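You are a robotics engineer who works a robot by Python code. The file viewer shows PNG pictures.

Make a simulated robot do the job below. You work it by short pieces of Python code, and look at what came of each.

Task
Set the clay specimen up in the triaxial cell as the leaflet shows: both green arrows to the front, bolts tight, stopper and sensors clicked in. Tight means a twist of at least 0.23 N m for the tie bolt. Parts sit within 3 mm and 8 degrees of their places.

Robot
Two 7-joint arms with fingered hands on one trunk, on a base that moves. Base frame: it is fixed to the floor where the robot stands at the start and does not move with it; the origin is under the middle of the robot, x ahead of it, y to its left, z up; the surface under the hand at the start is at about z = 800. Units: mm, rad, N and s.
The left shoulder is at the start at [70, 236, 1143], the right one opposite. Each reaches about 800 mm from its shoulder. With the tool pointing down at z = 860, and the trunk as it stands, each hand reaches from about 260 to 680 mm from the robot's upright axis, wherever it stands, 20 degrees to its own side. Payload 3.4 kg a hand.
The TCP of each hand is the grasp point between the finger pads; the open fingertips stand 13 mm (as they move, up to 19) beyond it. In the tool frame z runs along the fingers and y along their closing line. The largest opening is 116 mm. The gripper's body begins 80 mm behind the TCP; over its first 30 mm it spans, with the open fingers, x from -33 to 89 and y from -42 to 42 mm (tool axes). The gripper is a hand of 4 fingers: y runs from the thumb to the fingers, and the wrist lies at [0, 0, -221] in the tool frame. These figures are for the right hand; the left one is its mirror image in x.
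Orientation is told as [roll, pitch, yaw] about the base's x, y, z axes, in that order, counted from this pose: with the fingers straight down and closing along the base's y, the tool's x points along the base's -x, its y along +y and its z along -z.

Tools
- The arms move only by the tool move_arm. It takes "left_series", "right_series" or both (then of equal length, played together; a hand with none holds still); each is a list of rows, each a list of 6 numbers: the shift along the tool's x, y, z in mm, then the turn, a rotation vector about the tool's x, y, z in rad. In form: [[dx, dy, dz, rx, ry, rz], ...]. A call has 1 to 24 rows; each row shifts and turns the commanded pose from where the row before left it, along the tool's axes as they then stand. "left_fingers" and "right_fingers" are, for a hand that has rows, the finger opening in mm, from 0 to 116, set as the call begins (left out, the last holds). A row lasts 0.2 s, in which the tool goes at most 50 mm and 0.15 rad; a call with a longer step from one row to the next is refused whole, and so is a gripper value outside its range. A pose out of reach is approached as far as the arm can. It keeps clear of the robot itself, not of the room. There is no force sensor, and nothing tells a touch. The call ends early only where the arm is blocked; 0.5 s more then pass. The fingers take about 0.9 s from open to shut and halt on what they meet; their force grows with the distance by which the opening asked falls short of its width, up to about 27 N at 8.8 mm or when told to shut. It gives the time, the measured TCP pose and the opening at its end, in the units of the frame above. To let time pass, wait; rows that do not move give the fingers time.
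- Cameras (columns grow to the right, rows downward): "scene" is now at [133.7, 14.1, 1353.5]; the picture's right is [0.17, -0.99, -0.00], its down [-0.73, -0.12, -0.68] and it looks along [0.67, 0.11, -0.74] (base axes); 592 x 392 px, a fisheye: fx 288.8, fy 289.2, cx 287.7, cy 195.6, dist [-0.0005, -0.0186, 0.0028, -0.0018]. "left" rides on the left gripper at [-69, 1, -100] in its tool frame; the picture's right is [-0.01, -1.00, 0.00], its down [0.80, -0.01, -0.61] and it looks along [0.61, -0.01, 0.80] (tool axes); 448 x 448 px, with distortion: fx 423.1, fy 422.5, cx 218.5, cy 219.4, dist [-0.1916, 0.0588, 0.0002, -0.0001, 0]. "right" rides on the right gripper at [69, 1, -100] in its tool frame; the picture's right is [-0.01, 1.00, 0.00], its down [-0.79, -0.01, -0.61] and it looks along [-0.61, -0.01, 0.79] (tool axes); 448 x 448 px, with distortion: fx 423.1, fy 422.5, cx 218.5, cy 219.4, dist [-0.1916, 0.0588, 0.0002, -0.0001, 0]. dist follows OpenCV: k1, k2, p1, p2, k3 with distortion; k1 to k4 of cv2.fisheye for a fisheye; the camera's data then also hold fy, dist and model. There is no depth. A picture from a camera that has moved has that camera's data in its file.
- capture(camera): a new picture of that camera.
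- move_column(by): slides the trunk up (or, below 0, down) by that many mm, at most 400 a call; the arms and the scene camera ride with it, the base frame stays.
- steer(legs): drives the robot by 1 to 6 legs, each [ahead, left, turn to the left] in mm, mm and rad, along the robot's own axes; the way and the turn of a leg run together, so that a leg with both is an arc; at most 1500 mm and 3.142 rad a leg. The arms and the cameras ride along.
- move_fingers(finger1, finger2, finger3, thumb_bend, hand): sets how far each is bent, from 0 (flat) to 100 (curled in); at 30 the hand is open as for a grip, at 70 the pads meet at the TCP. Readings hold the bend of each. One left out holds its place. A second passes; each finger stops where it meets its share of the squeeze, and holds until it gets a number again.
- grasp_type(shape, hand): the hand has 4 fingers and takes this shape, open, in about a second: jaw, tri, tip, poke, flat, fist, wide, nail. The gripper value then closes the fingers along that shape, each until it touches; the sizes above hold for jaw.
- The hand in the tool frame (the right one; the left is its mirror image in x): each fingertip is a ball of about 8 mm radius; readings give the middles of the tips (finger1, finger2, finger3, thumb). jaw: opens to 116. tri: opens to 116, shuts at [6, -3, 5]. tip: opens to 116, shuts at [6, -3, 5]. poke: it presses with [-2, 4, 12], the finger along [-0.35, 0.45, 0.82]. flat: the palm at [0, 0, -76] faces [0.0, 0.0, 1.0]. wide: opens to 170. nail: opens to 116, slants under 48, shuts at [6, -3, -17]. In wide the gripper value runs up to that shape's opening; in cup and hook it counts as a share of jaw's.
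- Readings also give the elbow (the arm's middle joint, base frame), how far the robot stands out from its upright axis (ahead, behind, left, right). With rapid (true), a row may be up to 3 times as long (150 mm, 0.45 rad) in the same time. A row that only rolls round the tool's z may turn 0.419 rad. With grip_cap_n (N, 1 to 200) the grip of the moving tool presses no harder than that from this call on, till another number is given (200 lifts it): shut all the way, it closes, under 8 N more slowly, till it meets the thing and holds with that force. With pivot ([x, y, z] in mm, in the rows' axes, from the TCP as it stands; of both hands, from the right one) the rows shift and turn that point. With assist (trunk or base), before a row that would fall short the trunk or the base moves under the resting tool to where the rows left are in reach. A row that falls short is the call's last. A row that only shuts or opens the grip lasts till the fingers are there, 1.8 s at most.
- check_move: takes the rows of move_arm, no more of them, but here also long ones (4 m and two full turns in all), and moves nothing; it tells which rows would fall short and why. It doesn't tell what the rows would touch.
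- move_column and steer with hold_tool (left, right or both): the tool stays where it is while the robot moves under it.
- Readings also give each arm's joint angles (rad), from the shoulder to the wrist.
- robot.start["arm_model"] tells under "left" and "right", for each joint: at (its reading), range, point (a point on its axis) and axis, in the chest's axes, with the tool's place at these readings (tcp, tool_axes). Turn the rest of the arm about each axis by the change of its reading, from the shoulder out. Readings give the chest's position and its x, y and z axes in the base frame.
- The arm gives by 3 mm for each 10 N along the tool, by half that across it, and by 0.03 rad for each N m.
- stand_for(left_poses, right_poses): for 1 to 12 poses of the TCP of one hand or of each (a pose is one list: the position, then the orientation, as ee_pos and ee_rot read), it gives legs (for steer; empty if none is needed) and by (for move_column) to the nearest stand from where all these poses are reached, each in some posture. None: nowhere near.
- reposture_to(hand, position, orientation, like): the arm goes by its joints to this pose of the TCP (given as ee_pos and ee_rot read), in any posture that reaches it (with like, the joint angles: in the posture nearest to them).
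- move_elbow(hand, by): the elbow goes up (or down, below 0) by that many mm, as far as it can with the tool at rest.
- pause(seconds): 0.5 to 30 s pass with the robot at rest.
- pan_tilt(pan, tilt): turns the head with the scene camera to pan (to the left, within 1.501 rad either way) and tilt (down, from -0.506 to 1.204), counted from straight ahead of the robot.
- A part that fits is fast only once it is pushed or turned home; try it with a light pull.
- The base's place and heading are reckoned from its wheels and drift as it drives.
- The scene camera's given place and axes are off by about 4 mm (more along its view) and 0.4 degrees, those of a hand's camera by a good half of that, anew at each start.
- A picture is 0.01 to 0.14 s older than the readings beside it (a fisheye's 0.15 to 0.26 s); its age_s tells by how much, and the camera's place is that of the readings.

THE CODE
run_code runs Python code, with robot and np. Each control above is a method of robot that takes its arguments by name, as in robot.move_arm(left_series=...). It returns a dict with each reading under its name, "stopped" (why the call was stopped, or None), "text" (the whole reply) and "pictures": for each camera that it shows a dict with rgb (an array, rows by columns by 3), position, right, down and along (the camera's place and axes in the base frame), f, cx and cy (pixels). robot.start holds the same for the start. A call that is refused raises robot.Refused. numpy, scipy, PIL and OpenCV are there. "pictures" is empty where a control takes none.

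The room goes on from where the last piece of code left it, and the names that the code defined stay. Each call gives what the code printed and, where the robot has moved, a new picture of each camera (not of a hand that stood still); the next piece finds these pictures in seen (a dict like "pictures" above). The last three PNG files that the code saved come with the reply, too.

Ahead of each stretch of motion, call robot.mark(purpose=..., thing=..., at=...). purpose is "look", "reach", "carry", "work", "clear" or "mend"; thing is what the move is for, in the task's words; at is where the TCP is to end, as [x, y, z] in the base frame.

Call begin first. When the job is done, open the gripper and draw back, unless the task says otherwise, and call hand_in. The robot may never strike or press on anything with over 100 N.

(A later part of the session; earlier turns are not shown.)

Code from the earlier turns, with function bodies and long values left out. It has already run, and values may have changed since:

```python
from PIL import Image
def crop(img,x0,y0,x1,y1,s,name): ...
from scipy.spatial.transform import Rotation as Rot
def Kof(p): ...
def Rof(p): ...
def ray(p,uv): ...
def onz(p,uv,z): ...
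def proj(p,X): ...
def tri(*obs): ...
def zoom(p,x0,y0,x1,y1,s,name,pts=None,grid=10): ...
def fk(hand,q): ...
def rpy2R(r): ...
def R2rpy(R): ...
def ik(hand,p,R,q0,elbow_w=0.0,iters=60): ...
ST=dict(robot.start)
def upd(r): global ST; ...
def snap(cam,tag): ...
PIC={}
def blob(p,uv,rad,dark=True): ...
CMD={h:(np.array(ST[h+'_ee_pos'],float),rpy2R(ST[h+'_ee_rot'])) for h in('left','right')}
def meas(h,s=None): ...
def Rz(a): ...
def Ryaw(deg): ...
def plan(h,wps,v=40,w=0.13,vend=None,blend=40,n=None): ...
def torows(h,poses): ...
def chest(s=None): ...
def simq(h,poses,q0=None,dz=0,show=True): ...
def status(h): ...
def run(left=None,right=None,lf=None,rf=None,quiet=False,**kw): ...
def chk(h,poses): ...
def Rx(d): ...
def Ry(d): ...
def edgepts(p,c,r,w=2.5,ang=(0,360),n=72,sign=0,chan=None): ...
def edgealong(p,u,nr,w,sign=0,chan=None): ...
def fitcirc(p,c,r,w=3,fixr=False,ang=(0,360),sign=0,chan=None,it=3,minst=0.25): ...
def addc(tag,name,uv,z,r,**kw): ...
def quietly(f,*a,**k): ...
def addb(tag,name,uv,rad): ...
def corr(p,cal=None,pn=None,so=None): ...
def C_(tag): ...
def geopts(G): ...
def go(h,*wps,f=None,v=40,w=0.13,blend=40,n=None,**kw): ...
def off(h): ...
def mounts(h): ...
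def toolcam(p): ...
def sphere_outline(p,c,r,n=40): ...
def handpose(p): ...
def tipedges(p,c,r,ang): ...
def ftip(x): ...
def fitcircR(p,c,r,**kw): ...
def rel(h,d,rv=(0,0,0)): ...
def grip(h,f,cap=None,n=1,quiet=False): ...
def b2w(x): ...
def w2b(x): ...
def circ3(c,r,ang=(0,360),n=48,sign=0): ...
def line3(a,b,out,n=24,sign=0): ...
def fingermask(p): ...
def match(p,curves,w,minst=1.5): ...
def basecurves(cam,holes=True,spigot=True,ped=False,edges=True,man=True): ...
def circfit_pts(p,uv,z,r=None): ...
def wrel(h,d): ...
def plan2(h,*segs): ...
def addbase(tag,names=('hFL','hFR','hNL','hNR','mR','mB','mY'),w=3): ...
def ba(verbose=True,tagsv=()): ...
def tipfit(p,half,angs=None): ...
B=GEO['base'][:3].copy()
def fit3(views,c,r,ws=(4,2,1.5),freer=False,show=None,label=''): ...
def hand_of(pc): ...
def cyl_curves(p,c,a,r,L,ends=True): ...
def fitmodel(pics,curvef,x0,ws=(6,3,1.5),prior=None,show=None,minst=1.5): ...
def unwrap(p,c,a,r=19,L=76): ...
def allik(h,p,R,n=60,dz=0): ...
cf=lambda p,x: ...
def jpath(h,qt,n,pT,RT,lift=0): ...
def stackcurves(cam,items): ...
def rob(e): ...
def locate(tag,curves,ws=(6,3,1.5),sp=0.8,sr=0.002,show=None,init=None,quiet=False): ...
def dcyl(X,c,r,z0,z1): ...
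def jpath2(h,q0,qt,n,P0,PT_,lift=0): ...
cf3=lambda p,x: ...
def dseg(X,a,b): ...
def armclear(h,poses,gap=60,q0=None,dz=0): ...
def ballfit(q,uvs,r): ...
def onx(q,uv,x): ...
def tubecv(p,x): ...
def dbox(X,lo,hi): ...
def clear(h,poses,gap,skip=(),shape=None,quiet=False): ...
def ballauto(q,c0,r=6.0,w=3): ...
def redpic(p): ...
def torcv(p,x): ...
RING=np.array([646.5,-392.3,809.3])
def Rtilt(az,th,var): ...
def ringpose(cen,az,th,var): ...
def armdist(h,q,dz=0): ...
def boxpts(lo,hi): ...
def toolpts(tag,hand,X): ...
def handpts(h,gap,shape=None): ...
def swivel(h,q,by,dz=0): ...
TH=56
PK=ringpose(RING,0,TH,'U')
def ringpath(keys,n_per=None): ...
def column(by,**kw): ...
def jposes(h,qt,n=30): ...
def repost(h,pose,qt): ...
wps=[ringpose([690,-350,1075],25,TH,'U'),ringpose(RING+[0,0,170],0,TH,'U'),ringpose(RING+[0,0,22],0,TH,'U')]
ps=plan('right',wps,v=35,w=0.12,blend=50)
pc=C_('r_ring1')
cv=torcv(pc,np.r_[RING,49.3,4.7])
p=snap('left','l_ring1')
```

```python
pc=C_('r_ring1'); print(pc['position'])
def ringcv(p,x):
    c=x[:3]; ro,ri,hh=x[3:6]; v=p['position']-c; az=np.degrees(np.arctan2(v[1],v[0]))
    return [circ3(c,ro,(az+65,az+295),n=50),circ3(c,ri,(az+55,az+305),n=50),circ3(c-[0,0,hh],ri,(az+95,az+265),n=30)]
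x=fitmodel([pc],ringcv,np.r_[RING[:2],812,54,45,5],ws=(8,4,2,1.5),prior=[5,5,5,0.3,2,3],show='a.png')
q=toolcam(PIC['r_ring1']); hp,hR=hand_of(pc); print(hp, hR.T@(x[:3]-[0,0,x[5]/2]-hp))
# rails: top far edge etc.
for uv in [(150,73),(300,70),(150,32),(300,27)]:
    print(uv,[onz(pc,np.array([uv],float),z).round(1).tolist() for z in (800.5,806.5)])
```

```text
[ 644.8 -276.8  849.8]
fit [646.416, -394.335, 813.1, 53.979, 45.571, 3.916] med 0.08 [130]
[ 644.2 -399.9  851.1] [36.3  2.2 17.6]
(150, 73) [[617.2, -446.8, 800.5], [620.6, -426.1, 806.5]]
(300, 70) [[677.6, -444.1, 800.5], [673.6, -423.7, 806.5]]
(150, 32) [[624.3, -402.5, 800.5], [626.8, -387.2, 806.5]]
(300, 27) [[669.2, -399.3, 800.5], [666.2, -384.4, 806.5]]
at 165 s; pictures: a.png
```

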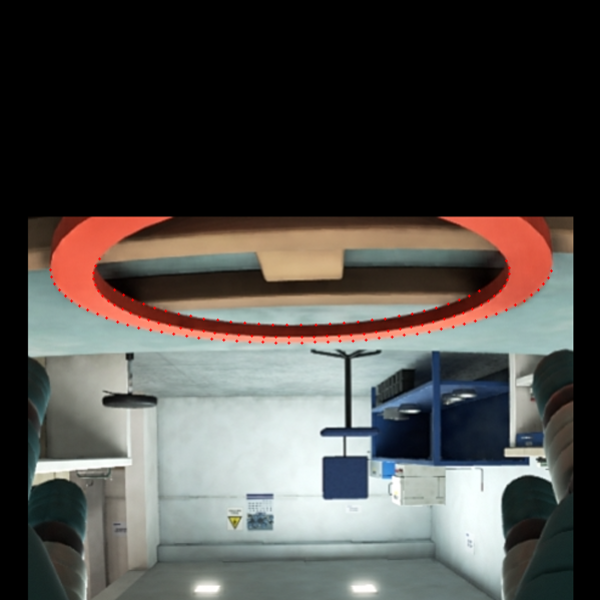

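```python
RC=np.array([646.4,-393.6,811.3])
d=RC-(hp+hR@[18.6,-0.3,5.3]); print(d)
tgt=wrel('right',d); clear('right',[tgt],116)
robot.mark(purpose='reach',thing='O-ring',at=[float(a) for a in tgt[0]])
go('right',tgt,v=12,n=3)
p=snap('right','r_ring2'); pc=C_('r_ring2'); hp2,hR2=hand_of(pc)
tips=np.array(ST['right_fingertips']); q=toolcam(p)
zoom(p,0,0,448,224,2.4,'a.png',pts=np.vstack([proj(q,tips)]+[proj(pc,c[0]) for c in ringcv(pc,x)]),grid=0)
print(hp2+hR2@[18.6,-0.3,5.3])
```

```text
[  2.5   0.3 -21.4]
clearance {'table': (1, 0), 'bolts4': (41, 0)}
right t 165.9 pos [ 647.7 -398.5  829.6] rpy [0.0, -0.983, -1.571] off [-1.3 -0.1  1.1] [-0.006, 0.0, -0.0] gap 115.6 
   q [0.799, 0.855, -2.155, 1.129, 0.531, -1.173, 1.285] elbow [556.4, -240.4, 1243.5] chest [360.0, 188.5, 1391.8] 
   tips [[18.6, 65.7, 5.8], [-19.1, 65.8, 5.0], [-19.1, -66.2, 4.9], [19.1, -66.1, 5.5]] [30.0, 30.0, 30.0, 29.0] 
[ 646.8 -393.4  810.3]
at 166 s; pictures: scene, right, a.png
```

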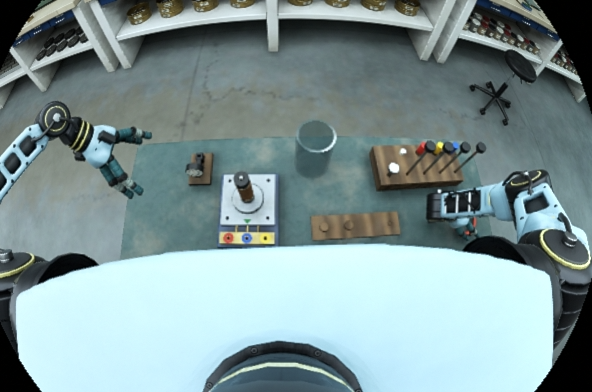

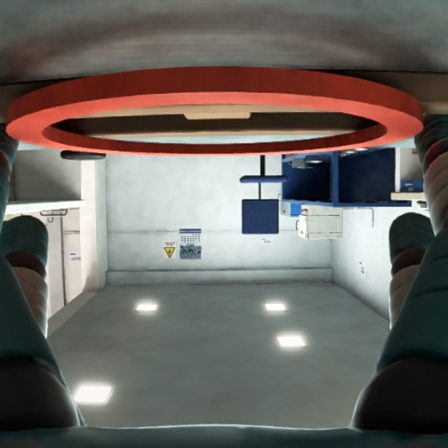

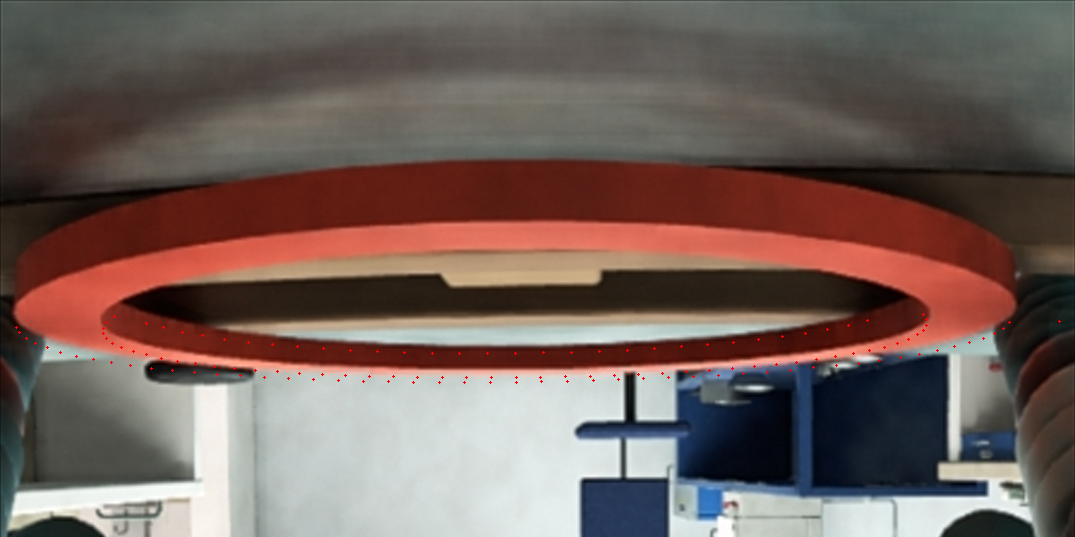

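```python
def ringcv2(p,x):
    c=x[:3]; ro,ri,hh=x[3:6]; v=p['position']-c; az=np.degrees(np.arctan2(v[1],v[0]))
    return [circ3(c,ro,(az-55,az+55),n=30),circ3(c-[0,0,hh],ro,(az-55,az+55),n=30),circ3(c,ro,(az+110,az+250),n=30),circ3(c,ri,(az-50,az+50),n=20),circ3(c-[0,0,hh],ri,(az+110,az+250),n=30)]
pc=C_('r_ring2')
x2=fitmodel([pc],ringcv2,np.r_[646.4,-394.3,811.9,54,45.5,4],ws=(4,2,1.5),prior=[5,5,5,0.1,2,3],show='a.png')
hp2,hR2=hand_of(pc); mid=x2[:3]-[0,0,x2[5]/2]
print('ring mid in tool',hR2.T@(mid-hp2),'ring - pads (world)',mid-(hp2+hR2@[18.6,-0.3,5.3]))
q=toolcam(PIC['r_ring2']); tips=np.array(ST['right_fingertips'])
pts=[]
for t in tips:
    v=t-q['position']; v/=np.linalg.norm(v); e1=np.cross(v,[0,1,0]); e1/=np.linalg.norm(e1); e2=np.cross(v,e1)
    pts+= [t+8*(np.cos(a)*e1+np.sin(a)*e2) for a in np.linspace(0,6.28,30)]+[t]
P2=proj(q,np.array(pts))
a=zoom(PIC['r_ring2'],388,90,468,260,5,'b.png',pts=P2,grid=0); b=zoom(PIC['r_ring2'],-20,90,60,260,5,'b.png',pts=P2,grid=0)
Image.fromarray(np.clip(np.hstack([b,a]).astype(float)*2,0,255).astype(np.uint8)).save('b.png')
```

```text
fit [646.177, -394.382, 812.101, 54.0, 45.529, 4.095] med 0.22 [124]
ring mid in tool [18.2 -0.9  6.3] ring - pads (world) [-0.6 -1.  -0.2]
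at 166 s; pictures: a.png, b.png
```

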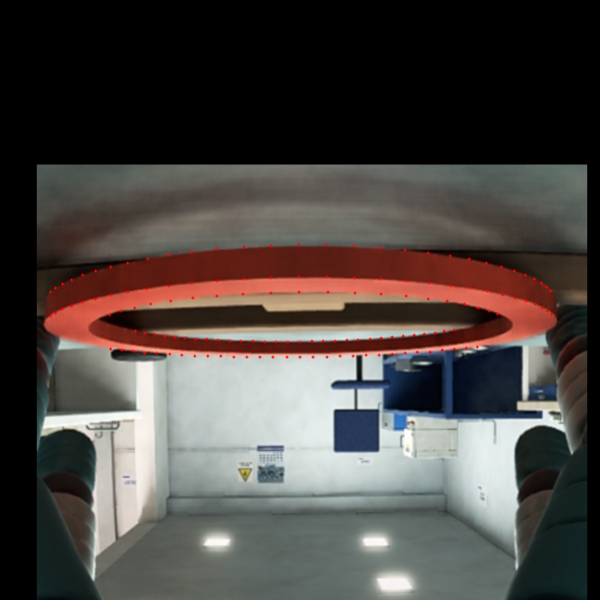

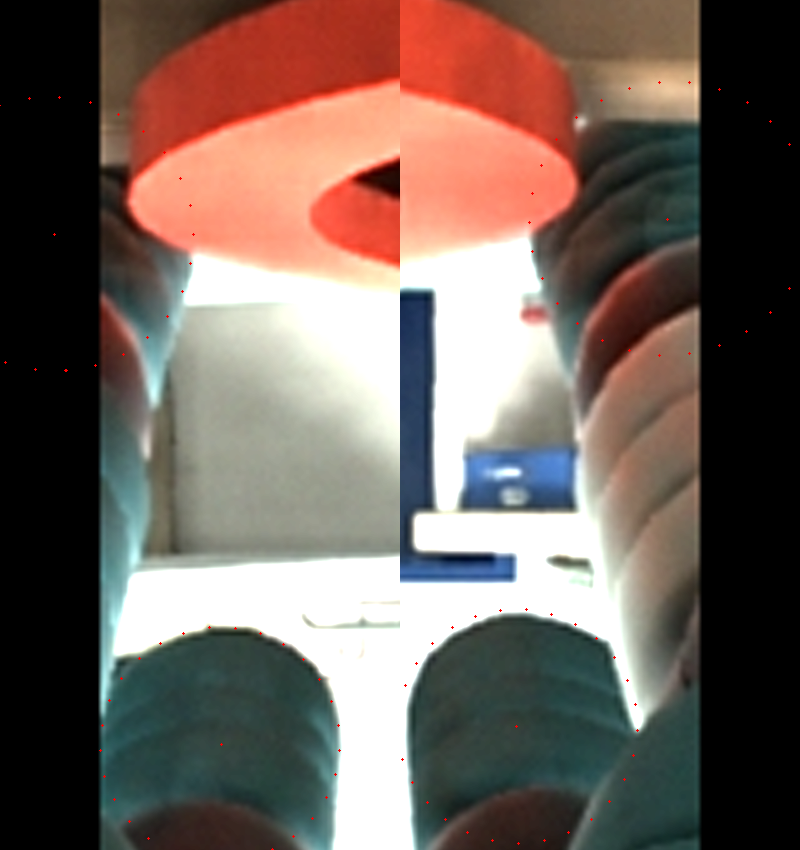

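```python
robot.mark(purpose='reach',thing='O-ring',at=[float(a) for a in CMD['right'][0]])
r=run(right=[wrel('right',[-0.3,-0.6,0])]*4,rf=99,grip_cap_n=4)
p=snap('right','r_ring3')
```

```text
right t 167.2 pos [ 648.7 -400.3  828. ] rpy [0.001, -0.98, -1.572] off [ 0.  -1.3 -0.5] [-0.003, -0.001, -0.0] gap 103.4 
   q [0.798, 0.855, -2.155, 1.126, 0.531, -1.169, 1.285] elbow [556.4, -240.4, 1243.5] chest [360.0, 188.5, 1391.8] 
   tips [[19.1, 60.0, 4.7], [-19.1, 52.8, 5.9], [-20.0, -53.3, 7.4], [19.3, -58.5, 4.5]] [34.0, 39.0, 39.0, 34.0]
at 167 s; pictures: scene, right
```

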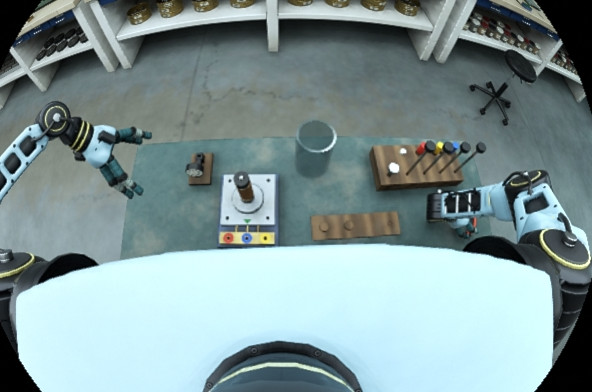

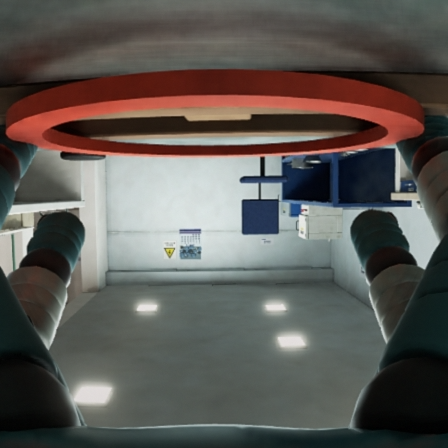

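```python
robot.mark(purpose='carry',thing='O-ring',at=[float(a) for a in ringpose(B+[0,0,9],166,TH,'U')[0]])
r=run(right=[wrel('right',[0,0,z]) for z in (3,10,20,30)])
p=snap('right','r_ring4')
def ringtool(tag,x0=None,show='a.png',ro=53.5):
    q=toolcam(PIC[tag]); Rr=Rtilt(0,TH,'U')   # tool axes in a 'level' frame
    w=dict(q); w.update(position=Rr@q['position'],right=Rr@q['right'],down=Rr@q['down'],along=Rr@q['along'])
    def cvs(p,x):
        Q=Rot.from_rotvec([x[3],x[4],0]).as_matrix(); c=x[:3]; ri=x[5]; hh=x[6]; az=90
        cv=[circ3(np.array([0,0,hh/2]),ro,(az-55,az+55),n=30),circ3(np.array([0,0,-hh/2]),ro,(az-55,az+55),n=30),circ3(np.array([0,0,hh/2]),ro,(az+120,az+240),n=30),circ3(np.array([0,0,hh/2]),ri,(az-50,az+50),n=20),circ3(np.array([0,0,-hh/2]),ri,(az+120,az+240),n=30)]
        return [(c+a@Q.T,b@Q.T,o@Q.T,s) for a,b,o,s in cv]
    if x0 is None: x0=np.r_[Rr@[18.2,-0.5,5.3],0,0,45.1,4.05]
    x=fitmodel([w],cvs,x0,ws=(5,3,1.5),prior=[5,5,5,.1,.1,0.5,0.2],show=show)
    print('ring centre in tool',(Rr.T@x[:3]).round(2).tolist(),'tilt deg',np.degrees(x[3:5]).round(2).tolist()); return x
xa=ringtool('r_ring3'); xb=ringtool('r_ring4',xa)
```

```text
right t 168.6 pos [ 648.4 -399.1  857.6] rpy [-0.001, -0.98, -1.57] off [-0.3 -0.1 -0.9] [-0.003, 0.001, -0.0] gap 103.3 
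   q [0.876, 0.969, -2.152, 1.307, 0.494, -1.246, 1.265] elbow [548.5, -261.6, 1267.5] chest [360.0, 188.4, 1391.8] 
   tips [[19.1, 60.0, 4.7], [-19.1, 52.8, 5.9], [-20.0, -53.3, 7.4], [19.3, -58.5, 4.5]] [34.0, 39.0, 39.0, 34.0] 
fit [-0.415, 6.753, -17.857, 0.002, 0.001, 45.091, 3.976] med 0.11 [122]
ring centre in tool [18.58, -0.41, 4.39] tilt deg [0.1, 0.03]
fit [-0.418, 6.793, -18.214, 0.009, 0.007, 45.215, 3.964] med 0.11 [121]
ring centre in tool [18.9, -0.42, 4.55] tilt deg [0.5, 0.39]
at 169 s; pictures: scene, right, a.png
```

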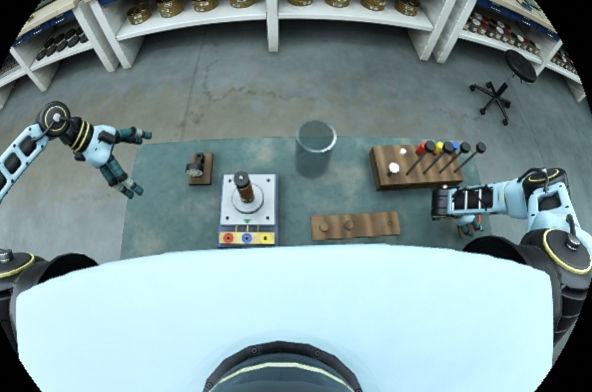

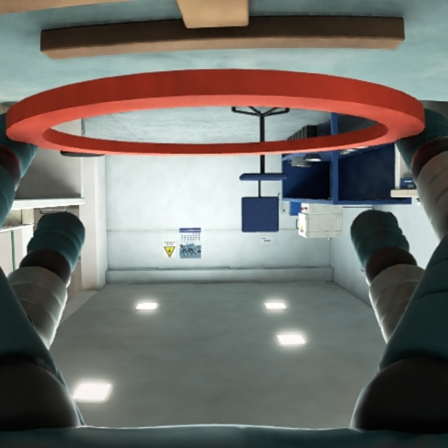

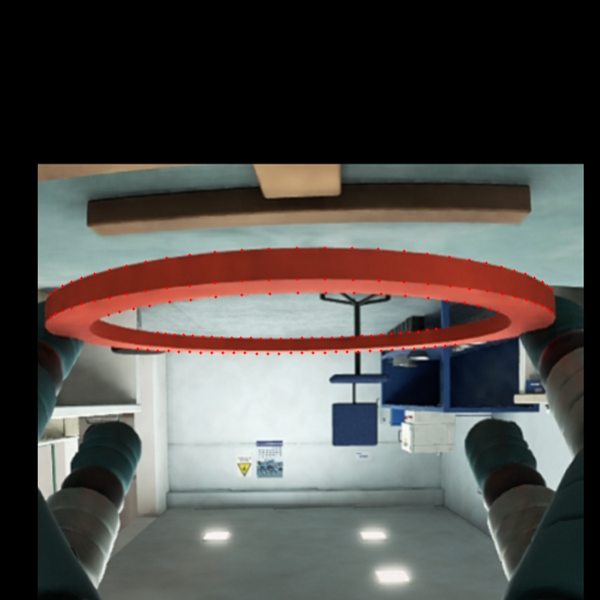

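```python
def subs(h,fine,v=35,w=0.12,ease=True):
    P_=np.array([CMD[h][0]]+[a[0] for a in fine]); R_=Rot.from_matrix([CMD[h][1]]+[a[1] for a in fine])
    s=np.r_[0,np.cumsum(np.maximum(np.linalg.norm(np.diff(P_,axis=0),axis=1)/v,(R_[:-1].inv()*R_[1:]).magnitude()/w)+1e-9)]
    n=int(np.ceil(s[-1]+1.2)); wt=np.ones(n); 
    if n>=4: wt[0]=.55; wt[-1]=.35; wt[-2]=.8
    from scipy.spatial.transform import Slerp
    ss=np.minimum(np.cumsum(wt)/wt.sum()*s[-1],s[-1]); Rs=Slerp(s,R_)(ss).as_matrix()
    return [(np.array([np.interp(t,s,P_[:,k]) for k in range(3)]),Q) for t,Q in zip(ss,Rs)]
c0=CMD['right'][0]+CMD['right'][1]@[19,0,5]
keys=[(c0,0),(RING+[0,0,170],0),(np.array([690,-350,1075.]),25),(np.array([810,-130,1085.]),90),(np.array([800,130,1060.]),145),(B+[0,0,200],166),(B+[0,0,172],166)]
fine=ringpath(keys)
# smooth the corners
Pf=np.array([a[0] for a in fine]); Ps=np.array([Pf[i-min(3,i,len(Pf)-1-i):i+min(3,i,len(Pf)-1-i)+1].mean(0) for i in range(len(Pf))]); fine=[(a,b[1]) for a,b in zip(Ps,fine)]
ps=subs('right',fine,v=40,w=0.13); print(len(ps))
S=simq('right',ps,show=False)
for i in range(0,len(ps),3): print(i,ps[i][0],S[i][0].round(2).tolist(),round(S[i][1],2),S[i][2].round())
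armclear('right',ps,103); clear('right',ps,103)
cs=np.array([a[0]+a[1]@[19,0,5] for a in ps]); print('ring bottom over bolts', [(round(np.hypot(*(c[:2]-[791,-317]))),round(c[2])) for c in cs[3:16]])
chk('right',ps)
dn=ringpath([(B+[0,0,172],166),(B+[0,0,9],166)]); simq('right',dn,q0=S[-1][0]); clear('right',dn,103)
```

```text
29
0 [ 648.3 -399.   880.3] [0.93, 1.04, -2.15, 1.4, 0.48, -1.29, 1.24] 0.0 [ 542. -273. 1284.]
3 [ 650.4 -395.3  998.1] [1.21, 1.41, -2.13, 1.88, 0.41, -1.51, 1.01] 0.0 [ 481. -315. 1354.]
6 [ 688.6 -358.2 1081.3] [1.33, 1.7, -2.07, 2.24, 0.15, -1.46, 0.62] 0.0 [ 409. -323. 1381.]
9 [ 730.8 -288.  1096.6] [1.31, 1.72, -2.05, 2.38, -0.02, -1.3, 0.44] 0.0 [ 404. -323. 1383.]
12 [ 773.1 -211.2 1100. ] [1.3, 1.67, -2.03, 2.41, -0.13, -1.08, 0.28] 0.0 [ 419. -323. 1380.]
15 [ 811.1 -133.2 1102.5] [1.31, 1.58, -2.0, 2.36, -0.12, -0.8, 0.09] 0.0 [ 444. -322. 1374.]
18 [ 812.2  -28.5 1094. ] [1.31, 1.41, -2.01, 2.33, -0.14, -0.61, -0.05] 0.0 [ 488. -315. 1362.]
21 [ 806.9   78.1 1084. ] [1.37, 1.14, -2.04, 2.22, -0.04, -0.42, -0.23] 0.0 [ 554. -288. 1352.]
24 [ 783.5  185.5 1067.1] [1.4, 0.81, -2.09, 2.06, 0.03, -0.28, -0.31] 0.0 [ 625. -231. 1343.]
27 [ 745.5  279.3 1031. ] [1.32, 0.48, -2.09, 1.85, 0.02, -0.19, -0.34] 0.0 [ 666. -155. 1316.]
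right leaflet clearance (46, 'hand', 0) max ik err 0.0 end q [1.27, 0.48, -2.07, 1.81, -0.01, -0.18, -0.35] elbow [ 663. -153. 1303.]
clearance {'stack': (38, 28), 'bolts3': (39, 4), 'bolts4': (41, 0)}
ring bottom over bolts [(158, 980), (145, 1009), (128, 1037), (111, 1063), (93, 1075), (79, 1077), (73, 1078), (78, 1079), (91, 1080), (111, 1081), (134, 1083), (158, 1084), (184, 1084)]
check: every row is in reach
right fingertips at the last pose, as now bent (base frame): [[744.0, 176.0, 1057.0], [761.0, 191.0, 1087.0], [851.0, 134.0, 1087.0], [843.0, 112.0, 1057.0]]
   0 [ 745.1  280.3 1007.7] [1.23, 0.47, -2.06, 1.78, -0.03, -0.17, -0.36] err 0.0 elbow [ 660. -152. 1295.]
   4 [745.1 280.3 969.3] [1.09, 0.45, -2.0, 1.65, -0.1, -0.12, -0.39] err 0.0 elbow [ 648. -145. 1263.]
   8 [745.1 280.3 931. ] [0.96, 0.41, -1.93, 1.5, -0.17, -0.05, -0.42] err 0.0 elbow [ 632. -135. 1233.]
   12 [745.1 280.3 892.6] [0.82, 0.36, -1.85, 1.33, -0.23, 0.03, -0.48] err 0.0 elbow [ 613. -121. 1205.]
   16 [745.1 280.3 854.3] [0.69, 0.28, -1.75, 1.12, -0.27, 0.14, -0.55] err 0.0 elbow [ 592.  -99. 1180.]
clearance {'stack': (22, 13), 'tube': (49, 16), 'table': (27, 16), 'plate': (0, 16), 'blue': (16, 16), 'man': (24, 16)}
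at 169 s; pictures: scene
```

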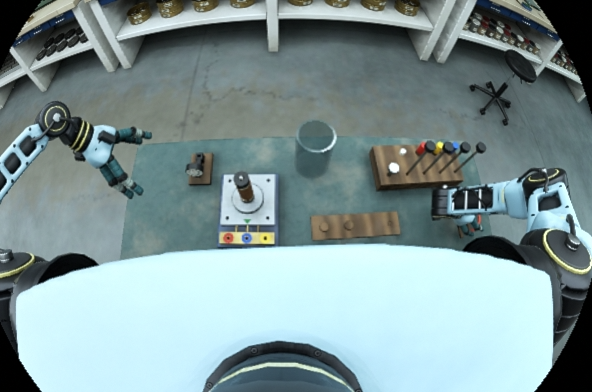

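```python
keys=[(c0,0),(RING+[5,0,170],2),(np.array([690,-350,1070.]),25),(np.array([805,-130,1080.]),90),(np.array([795,130,1055.]),145),(B+[0,0,190],166)]
fine=ringpath(keys)
Pf=np.array([a[0] for a in fine]); Ps=np.array([Pf[i-min(3,i,len(Pf)-1-i):i+min(3,i,len(Pf)-1-i)+1].mean(0) for i in range(len(Pf))]); fine=[(a,b[1]) for a,b in zip(Ps,fine)]
ps=subs('right',fine,v=48,w=0.146); print(len(ps), np.abs(np.array(torows('right',ps))).max(0))
a_=armclear('right',ps,103); c_=clear('right',ps,103)
rows=np.array(torows('right',ps)); print(np.linalg.norm(rows[:,:3],axis=1).max(),np.linalg.norm(rows[:,3:],axis=1).max())
if len(ps)<=25 and min(v[0] for v in c_.values())>25:
    r=run(right=ps)
    p=snap('right','r_ring5'); xb=ringtool('r_ring5',xb); snap('left','l_ring5')
```

```text
25 [39.  39.6 31.9  0.1  0.   0.1]
right leaflet clearance (47, 'forearm', 0) max ik err 0.0 end q [1.35, 0.48, -2.1, 1.86, -0.02, -0.2, -0.28] elbow [ 669. -154. 1321.]
clearance {'stack': (47, 23), 'bolts': (48, 9), 'bolts2': (47, 7), 'bolts3': (37, 3), 'bolts4': (38, 2)}
47.1636130042799 0.14345598978628266
right t 175.4 pos [ 745.3  280.  1033.5] rpy [-0.001, -0.972, 1.325] off [ 0.2 -0.3 -1.8] [-0.005, 0.001, -0.002] gap 102.4 
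   q [1.306, 0.497, -2.065, 1.871, 0.099, -0.215, -0.443] elbow [663.0, -159.3, 1313.4] chest [362.0, 190.3, 1393.5] 
   tips [[19.1, 60.0, 4.7], [-19.1, 52.8, 5.9], [-20.0, -53.3, 7.4], [18.8, -58.5, 5.3]] [34.0, 39.0, 39.0, 35.0] 
fit [0.234, 6.786, -18.765, 0.018, 0.011, 45.176, 3.963] med 0.09 [130]
ring centre in tool [19.35, 0.23, 4.87] tilt deg [1.0, 0.66]
at 175 s; pictures: scene, right, a.png
```

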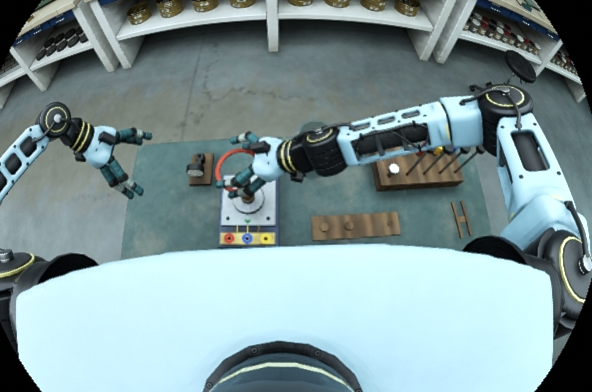

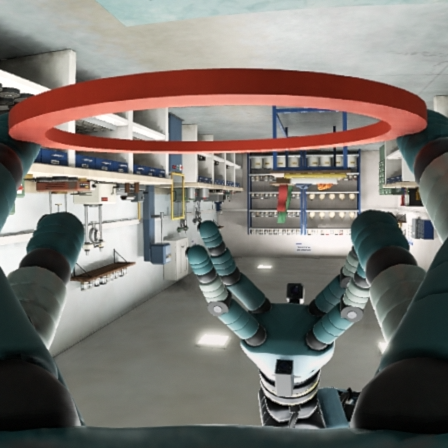

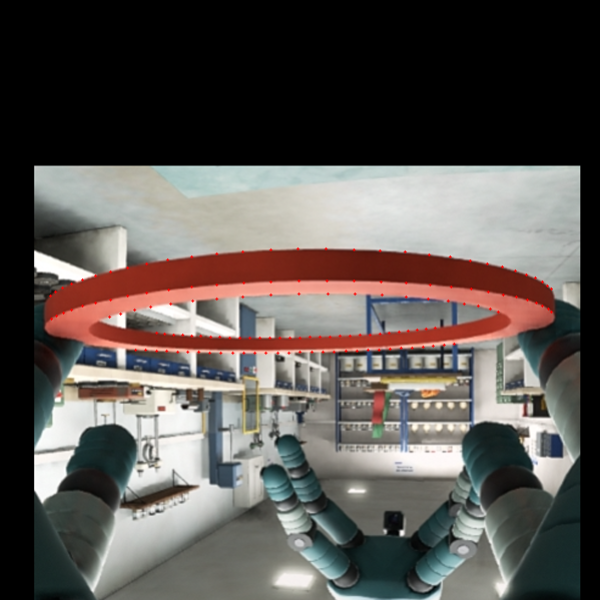

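```python
tg=ringpose(B+[0,0,22],166,TH,'U'); ps=plan('right',[tg],v=22)
S=simq('right',ps); clear('right',ps,103); chk('right',ps)
r=run(right=ps[:5]); 
```

```text
0 [ 745.1  280.3 1023.3] [1.26, 0.49, -2.05, 1.83, 0.07, -0.19, -0.45] err 0.0 elbow [ 663. -156. 1305.]
   2 [745.1 280.3 979.7] [1.11, 0.47, -2.0, 1.69, -0.01, -0.14, -0.48] err 0.0 elbow [ 650. -148. 1269.]
   4 [745.1 280.3 936. ] [0.96, 0.43, -1.93, 1.53, -0.08, -0.06, -0.52] err 0.0 elbow [ 633. -137. 1236.]
   6 [745.1 280.3 892.4] [0.81, 0.36, -1.85, 1.33, -0.15, 0.04, -0.56] err 0.0 elbow [ 613. -120. 1206.]
   8 [745.1 280.3 867.3] [0.73, 0.32, -1.79, 1.2, -0.17, 0.1, -0.6] err 0.0 elbow [ 601. -106. 1190.]
clearance {'stack': (22, 7), 'table': (40, 8), 'plate': (14, 8), 'blue': (30, 8), 'man': (34, 8)}
check: every row is in reach
right fingertips at the last pose, as now bent (base frame): [[685.0, 288.0, 848.0], [698.0, 308.0, 879.0], [801.0, 283.0, 878.0], [800.0, 259.0, 848.0]]
right t 177.0 pos [744.2 279.6 933.7] rpy [-0.003, -0.974, 1.327] off [-0.9 -0.7 -2.3] [-0.004, -0.001, -0.002] gap 102.3 
   q [0.956, 0.429, -1.932, 1.536, -0.084, -0.072, -0.517] elbow [632.0, -141.3, 1236.4] chest [361.8, 190.0, 1393.5] 
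   tips [[19.1, 60.0, 4.7], [-19.1, 52.8, 5.9], [-20.0, -53.3, 7.4], [18.8, -58.5, 5.3]] [34.0, 39.0, 39.0, 35.0]
at 177 s; pictures: scene, right
```

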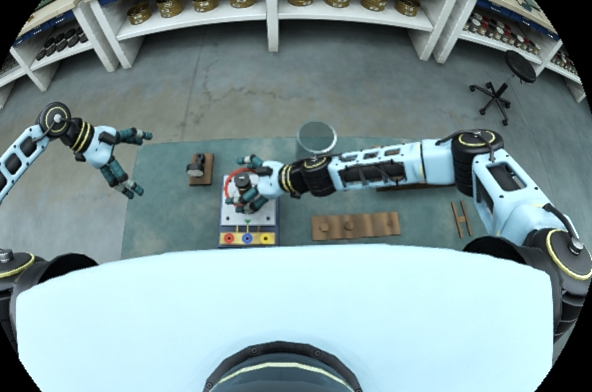

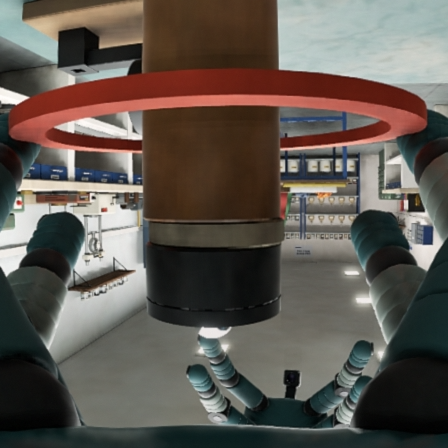

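```python
r=run(right=ps[5:])
p=snap('right','r_ring6'); xb=ringtool('r_ring6',xb,show=None); p=snap('left','l_ring6')
pl=locate('l_ring6',basecurves(C_('l_ring6')['position'],spigot=False))
def ringw(p,x,ro=53.5,ri=45.15,hh=4):
    Q=Rot.from_rotvec([x[3],x[4],0]).as_matrix(); c=x[:3]; v=p['position']-c; az=np.degrees(np.arctan2(v[1],v[0]))
    cv=[circ3(np.array([0,0,-hh/2]),ro,(az-75,az+75),n=40),circ3(np.array([0,0,hh/2]),ri,(az-75,az+75),n=40),circ3(np.array([0,0,hh/2]),ro,(az+100,az+140),n=12),circ3(np.array([0,0,hh/2]),ro,(az-140,az-100),n=12),circ3(np.array([0,0,-hh/2]),ri,(az+100,az+140),n=12),circ3(np.array([0,0,-hh/2]),ri,(az-140,az-100),n=12)]
    return [(c+a@Q.T,b@Q.T,o@Q.T,s) for a,b,o,s in cv]
hp,hR=meas('right'); g0=hp+hR@[19.3,0.2,4.9]; print(g0-B)
xr=fitmodel([redpic(pl)],ringw,np.r_[g0,0,0],ws=(4,2,1.5),prior=[5,5,5,.02,.02],show='a.png'); print('ring rel base',xr[:3]-B)
zoom(PIC['l_ring6'],120,20,320,220,5,'b.png',grid=0)
```

```text
right t 178.2 pos [745.7 279.1 866. ] rpy [-0.001, -0.974, 1.327] off [ 0.6 -1.2 -1.3] [-0.003, 0.0, -0.0] gap 102.3 
   q [0.731, 0.318, -1.792, 1.203, -0.176, 0.096, -0.602] elbow [601.4, -107.5, 1189.7] chest [361.7, 190.3, 1393.5] 
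   tips [[19.1, 60.0, 4.7], [-19.1, 52.8, 5.9], [-20.0, -53.3, 7.4], [18.8, -58.5, 5.3]] [34.0, 39.0, 39.0, 35.0] 
fit [0.225, 6.679, -18.845, 0.02, 0.014, 45.288, 3.951] med 0.09 [106]
ring centre in tool [19.36, 0.23, 5.0] tilt deg [1.16, 0.82]
l_ring6 located: pn [0.49, -0.66, -0.63] [ 0.6 -1.1  1.1] inliers 133 / 139 rms 0.20
[ 0.3 -1.5 20.5]
fit [743.699, 271.803, 846.982, -0.057, -0.011] med 0.12 [112]
ring rel base [ 0.1 -2.2 20.2]
at 178 s; pictures: scene, right, a.png, b.png
```

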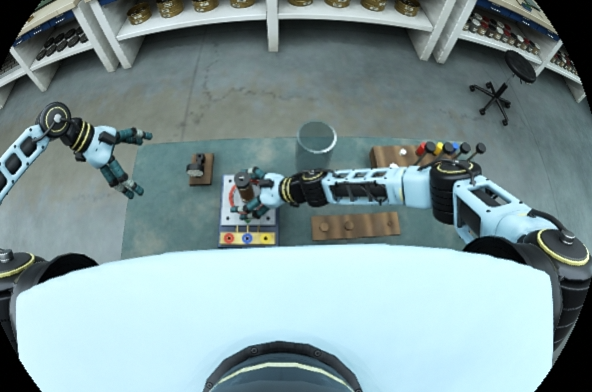

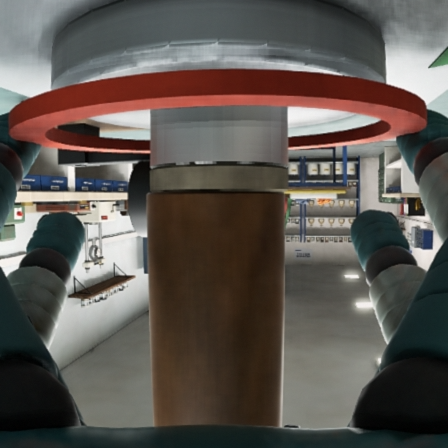

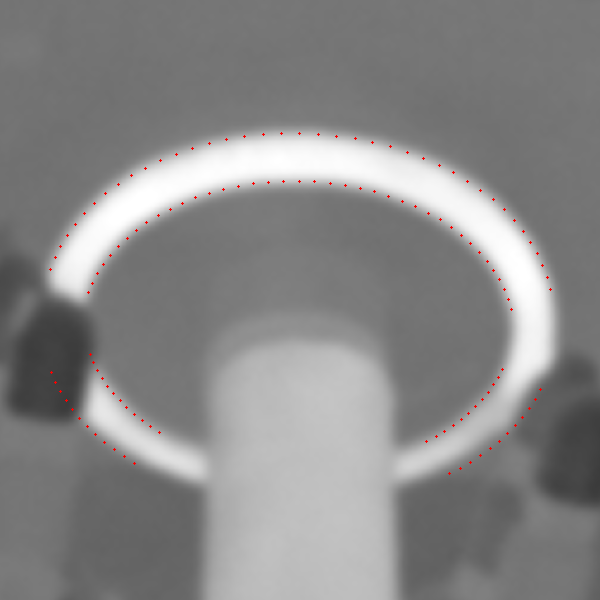

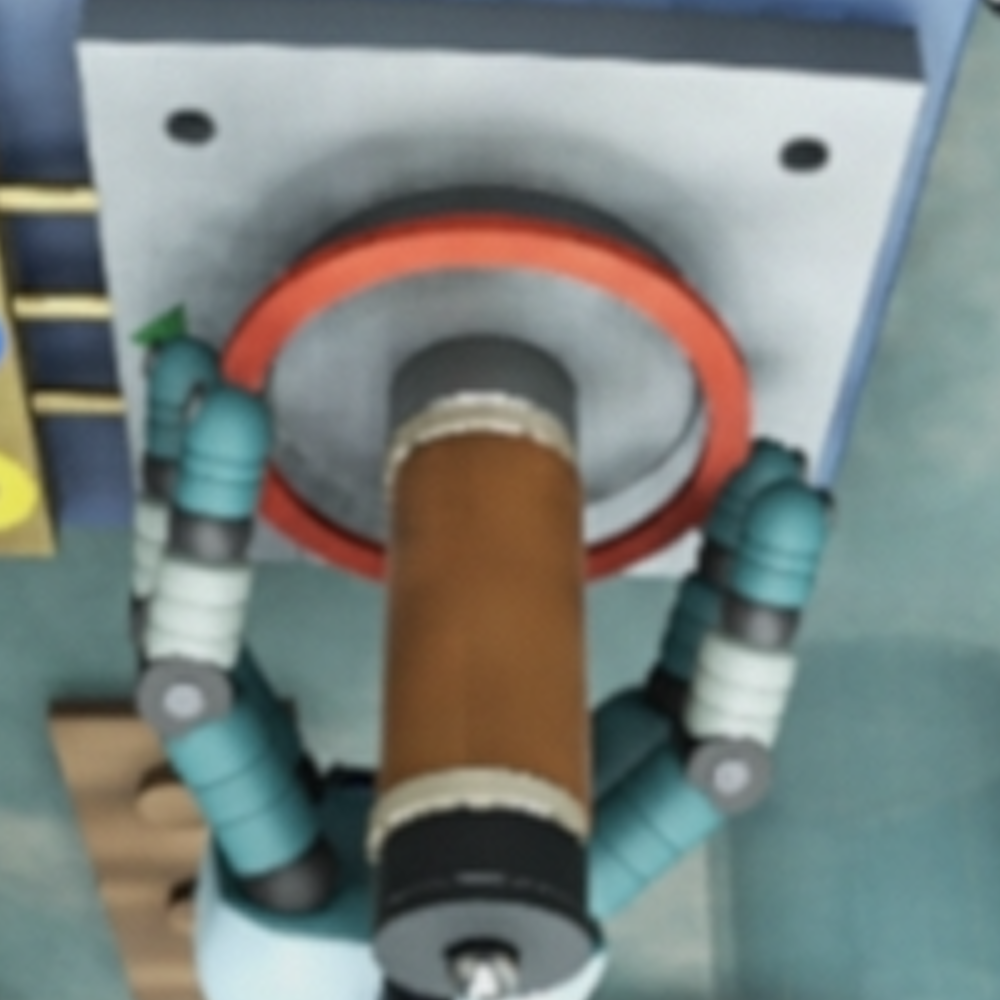

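```python
def spigcv(cam):
    v=np.array(cam)-B; az=np.degrees(np.arctan2(v[1],v[0])); p={'position':np.array(cam)}
    cv=cyl_curves(p,B+[0,0,4],[0,0,1],44.3,7,ends=False)+cyl_curves(p,B+[0,0,23],[0,0,1],19,9,ends=False)
    cv+=[circ3(B+[0,0,28.8],19,(az-60,az+60),n=20),circ3(B,44.3,(az-62,az-45),n=8),circ3(B,44.3,(az+45,az+62),n=8)]
    return cv
def ringrel(rt,lt,xb):
    pr=locate(rt,spigcv(C_(rt)['position']),ws=(6,3,1.5),sp=2,show='a.png')
    hp,hR=hand_of(pr); Rr=Rtilt(0,TH,'U'); c=hp+hR@(Rr.T@xb[:3]); nrm=hR@Rr.T@Rot.from_rotvec([xb[3],xb[4],0]).as_matrix()[:,2]
    print('right cam: ring rel base',c-B,'normal',nrm.round(3).tolist())
    pl=locate(lt,basecurves(C_(lt)['position'],spigot=False)); 
    x=fitmodel([redpic(pl)],lambda p,x:ringw(p,x)[:2],np.r_[c,-nrm[1],nrm[0]],ws=(4,2,1.5),prior=[5,5,.02,.0005,.0005]); print('left cam at that z',x[:3]-B)
    return c-B,x[:3]-B
ringrel('r_ring6','l_ring6',xb)
```

```text
r_ring6 located: pn [0.37, 0.95, -0.34] [ 0.6 -0.5 -0. ] inliers 61 / 92 rms 0.28
right cam: ring rel base [ 0.3 -0.4 20.1] normal [-0.008, 0.028, 1.0]
l_ring6 located: pn [0.49, -0.66, -0.63] [ 0.6 -1.1  1.1] inliers 133 / 139 rms 0.20
fit [743.556, 272.787, 846.811, -0.028, -0.008] med 0.10 [80]
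left cam at that z [ 0.  -1.2 20.1]
at 178 s; pictures: a.png
```

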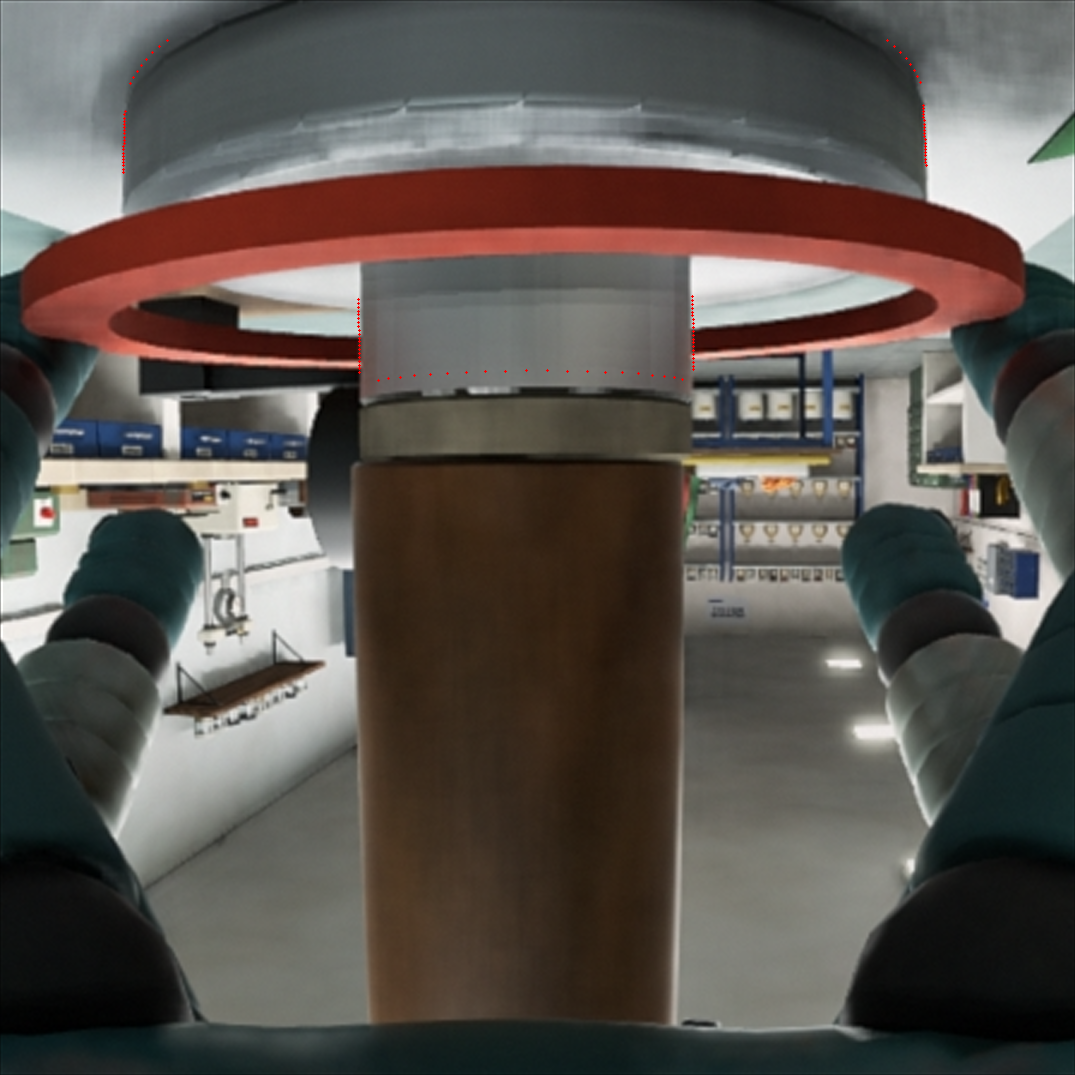

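```python
def about(pose,c,rv,d=(0,0,0)):
    Q=Rot.from_rotvec(rv).as_matrix(); c=np.array(c,float); return (c+Q@(pose[0]-c)+np.array(d,float),Q@pose[1])
cen=CMD['right'][0]+CMD['right'][1]@[19.3,0.2,5]
t1=about(CMD['right'],cen,[0.022,0.005,0],[-0.1,0.8,-4.5]); t2=(t1[0]+[0,0,-6.2],t1[1])
clear('right',[t2],103)
r=run(right=[t1,(t1[0]+[0,0,-2.5],t1[1]),(t1[0]+[0,0,-4.7],t1[1]),t2])
p=snap('right','r_ring7'); xb=ringtool('r_ring7',xb,show=None); p=snap('left','l_ring7')
zoom(PIC['l_ring7'],120,20,320,220,5,'b.png',grid=0)
```

```text
clearance {'stack': (23, 0), 'tube': (48, 0), 'table': (29, 0), 'plate': (2, 0), 'blue': (18, 0), 'man': (26, 0)}
right t 179.7 pos [745.4 281.5 856.5] rpy [0.024, -0.997, 1.306] off [ 0.3  0.8 -0.2] [0.0, 0.003, -0.0] gap 102.3 
   q [0.675, 0.293, -1.737, 1.122, -0.188, 0.164, -0.637] elbow [594.4, -102.7, 1179.8] chest [361.8, 190.3, 1393.5] 
   tips [[19.1, 60.0, 4.7], [-19.1, 52.8, 5.9], [-20.0, -53.3, 7.4], [18.8, -58.5, 5.3]] [34.0, 39.0, 39.0, 35.0] 
fit [0.114, 7.104, -18.39, 0.005, 0.016, 45.546, 3.954] med 0.16 [107]
ring centre in tool [19.22, 0.11, 4.39] tilt deg [0.29, 0.94]
at 180 s; pictures: scene, right, b.png
```

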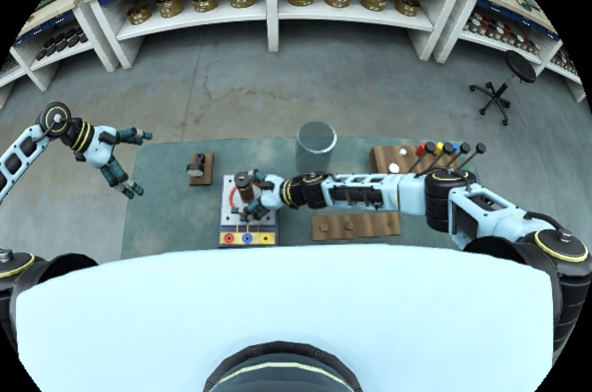

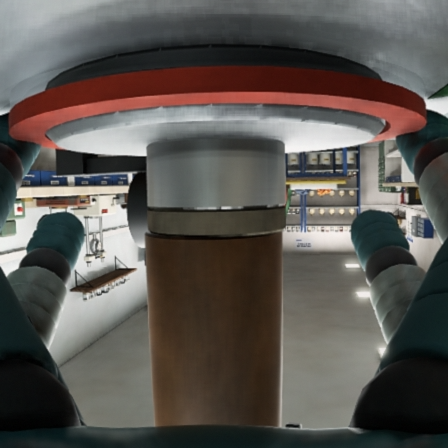

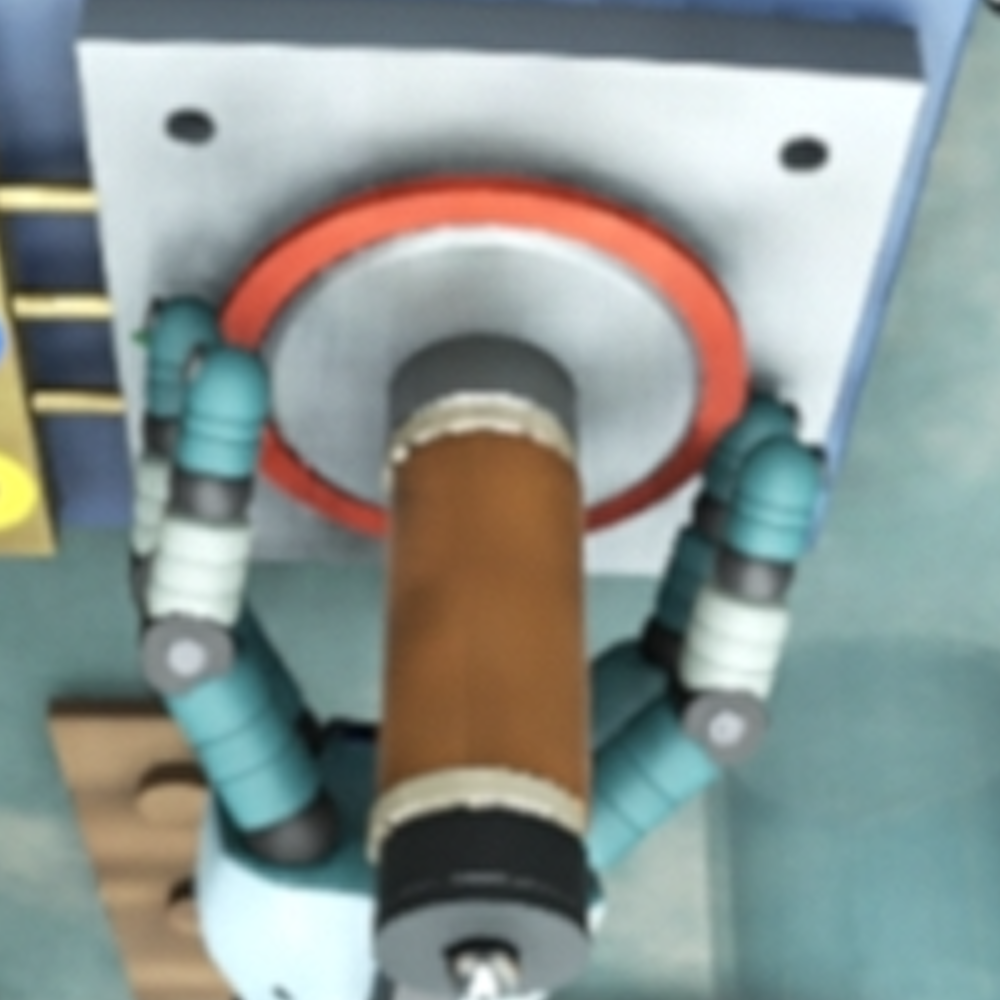

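```python
robot.mark(purpose='clear',thing='O-ring',at=[float(a) for a in CMD['right'][0]])
r=run(right=[wrel('right',[0,-0.3,-0.5])]*2,rf=116)
p=snap('right','r_ring8'); p=snap('left','l_ring8')
zoom(PIC['l_ring8'],120,20,320,220,5,'b.png',grid=0)
```

```text
right t 180.8 pos [744.6 280.5 855. ] rpy [0.024, -0.993, 1.305] off [-0.5  0.1 -1.2] [-0.004, 0.004, -0.001] gap 115.5 
   q [0.674, 0.291, -1.737, 1.119, -0.188, 0.164, -0.637] elbow [591.2, -99.6, 1178.5] chest [361.7, 190.3, 1393.5] 
   tips [[18.3, 65.8, 4.1], [-19.0, 64.4, 5.0], [-18.7, -65.1, 5.0], [18.3, -65.6, 5.1]] [30.0, 31.0, 31.0, 29.0]
at 181 s; pictures: scene, right, b.png
```

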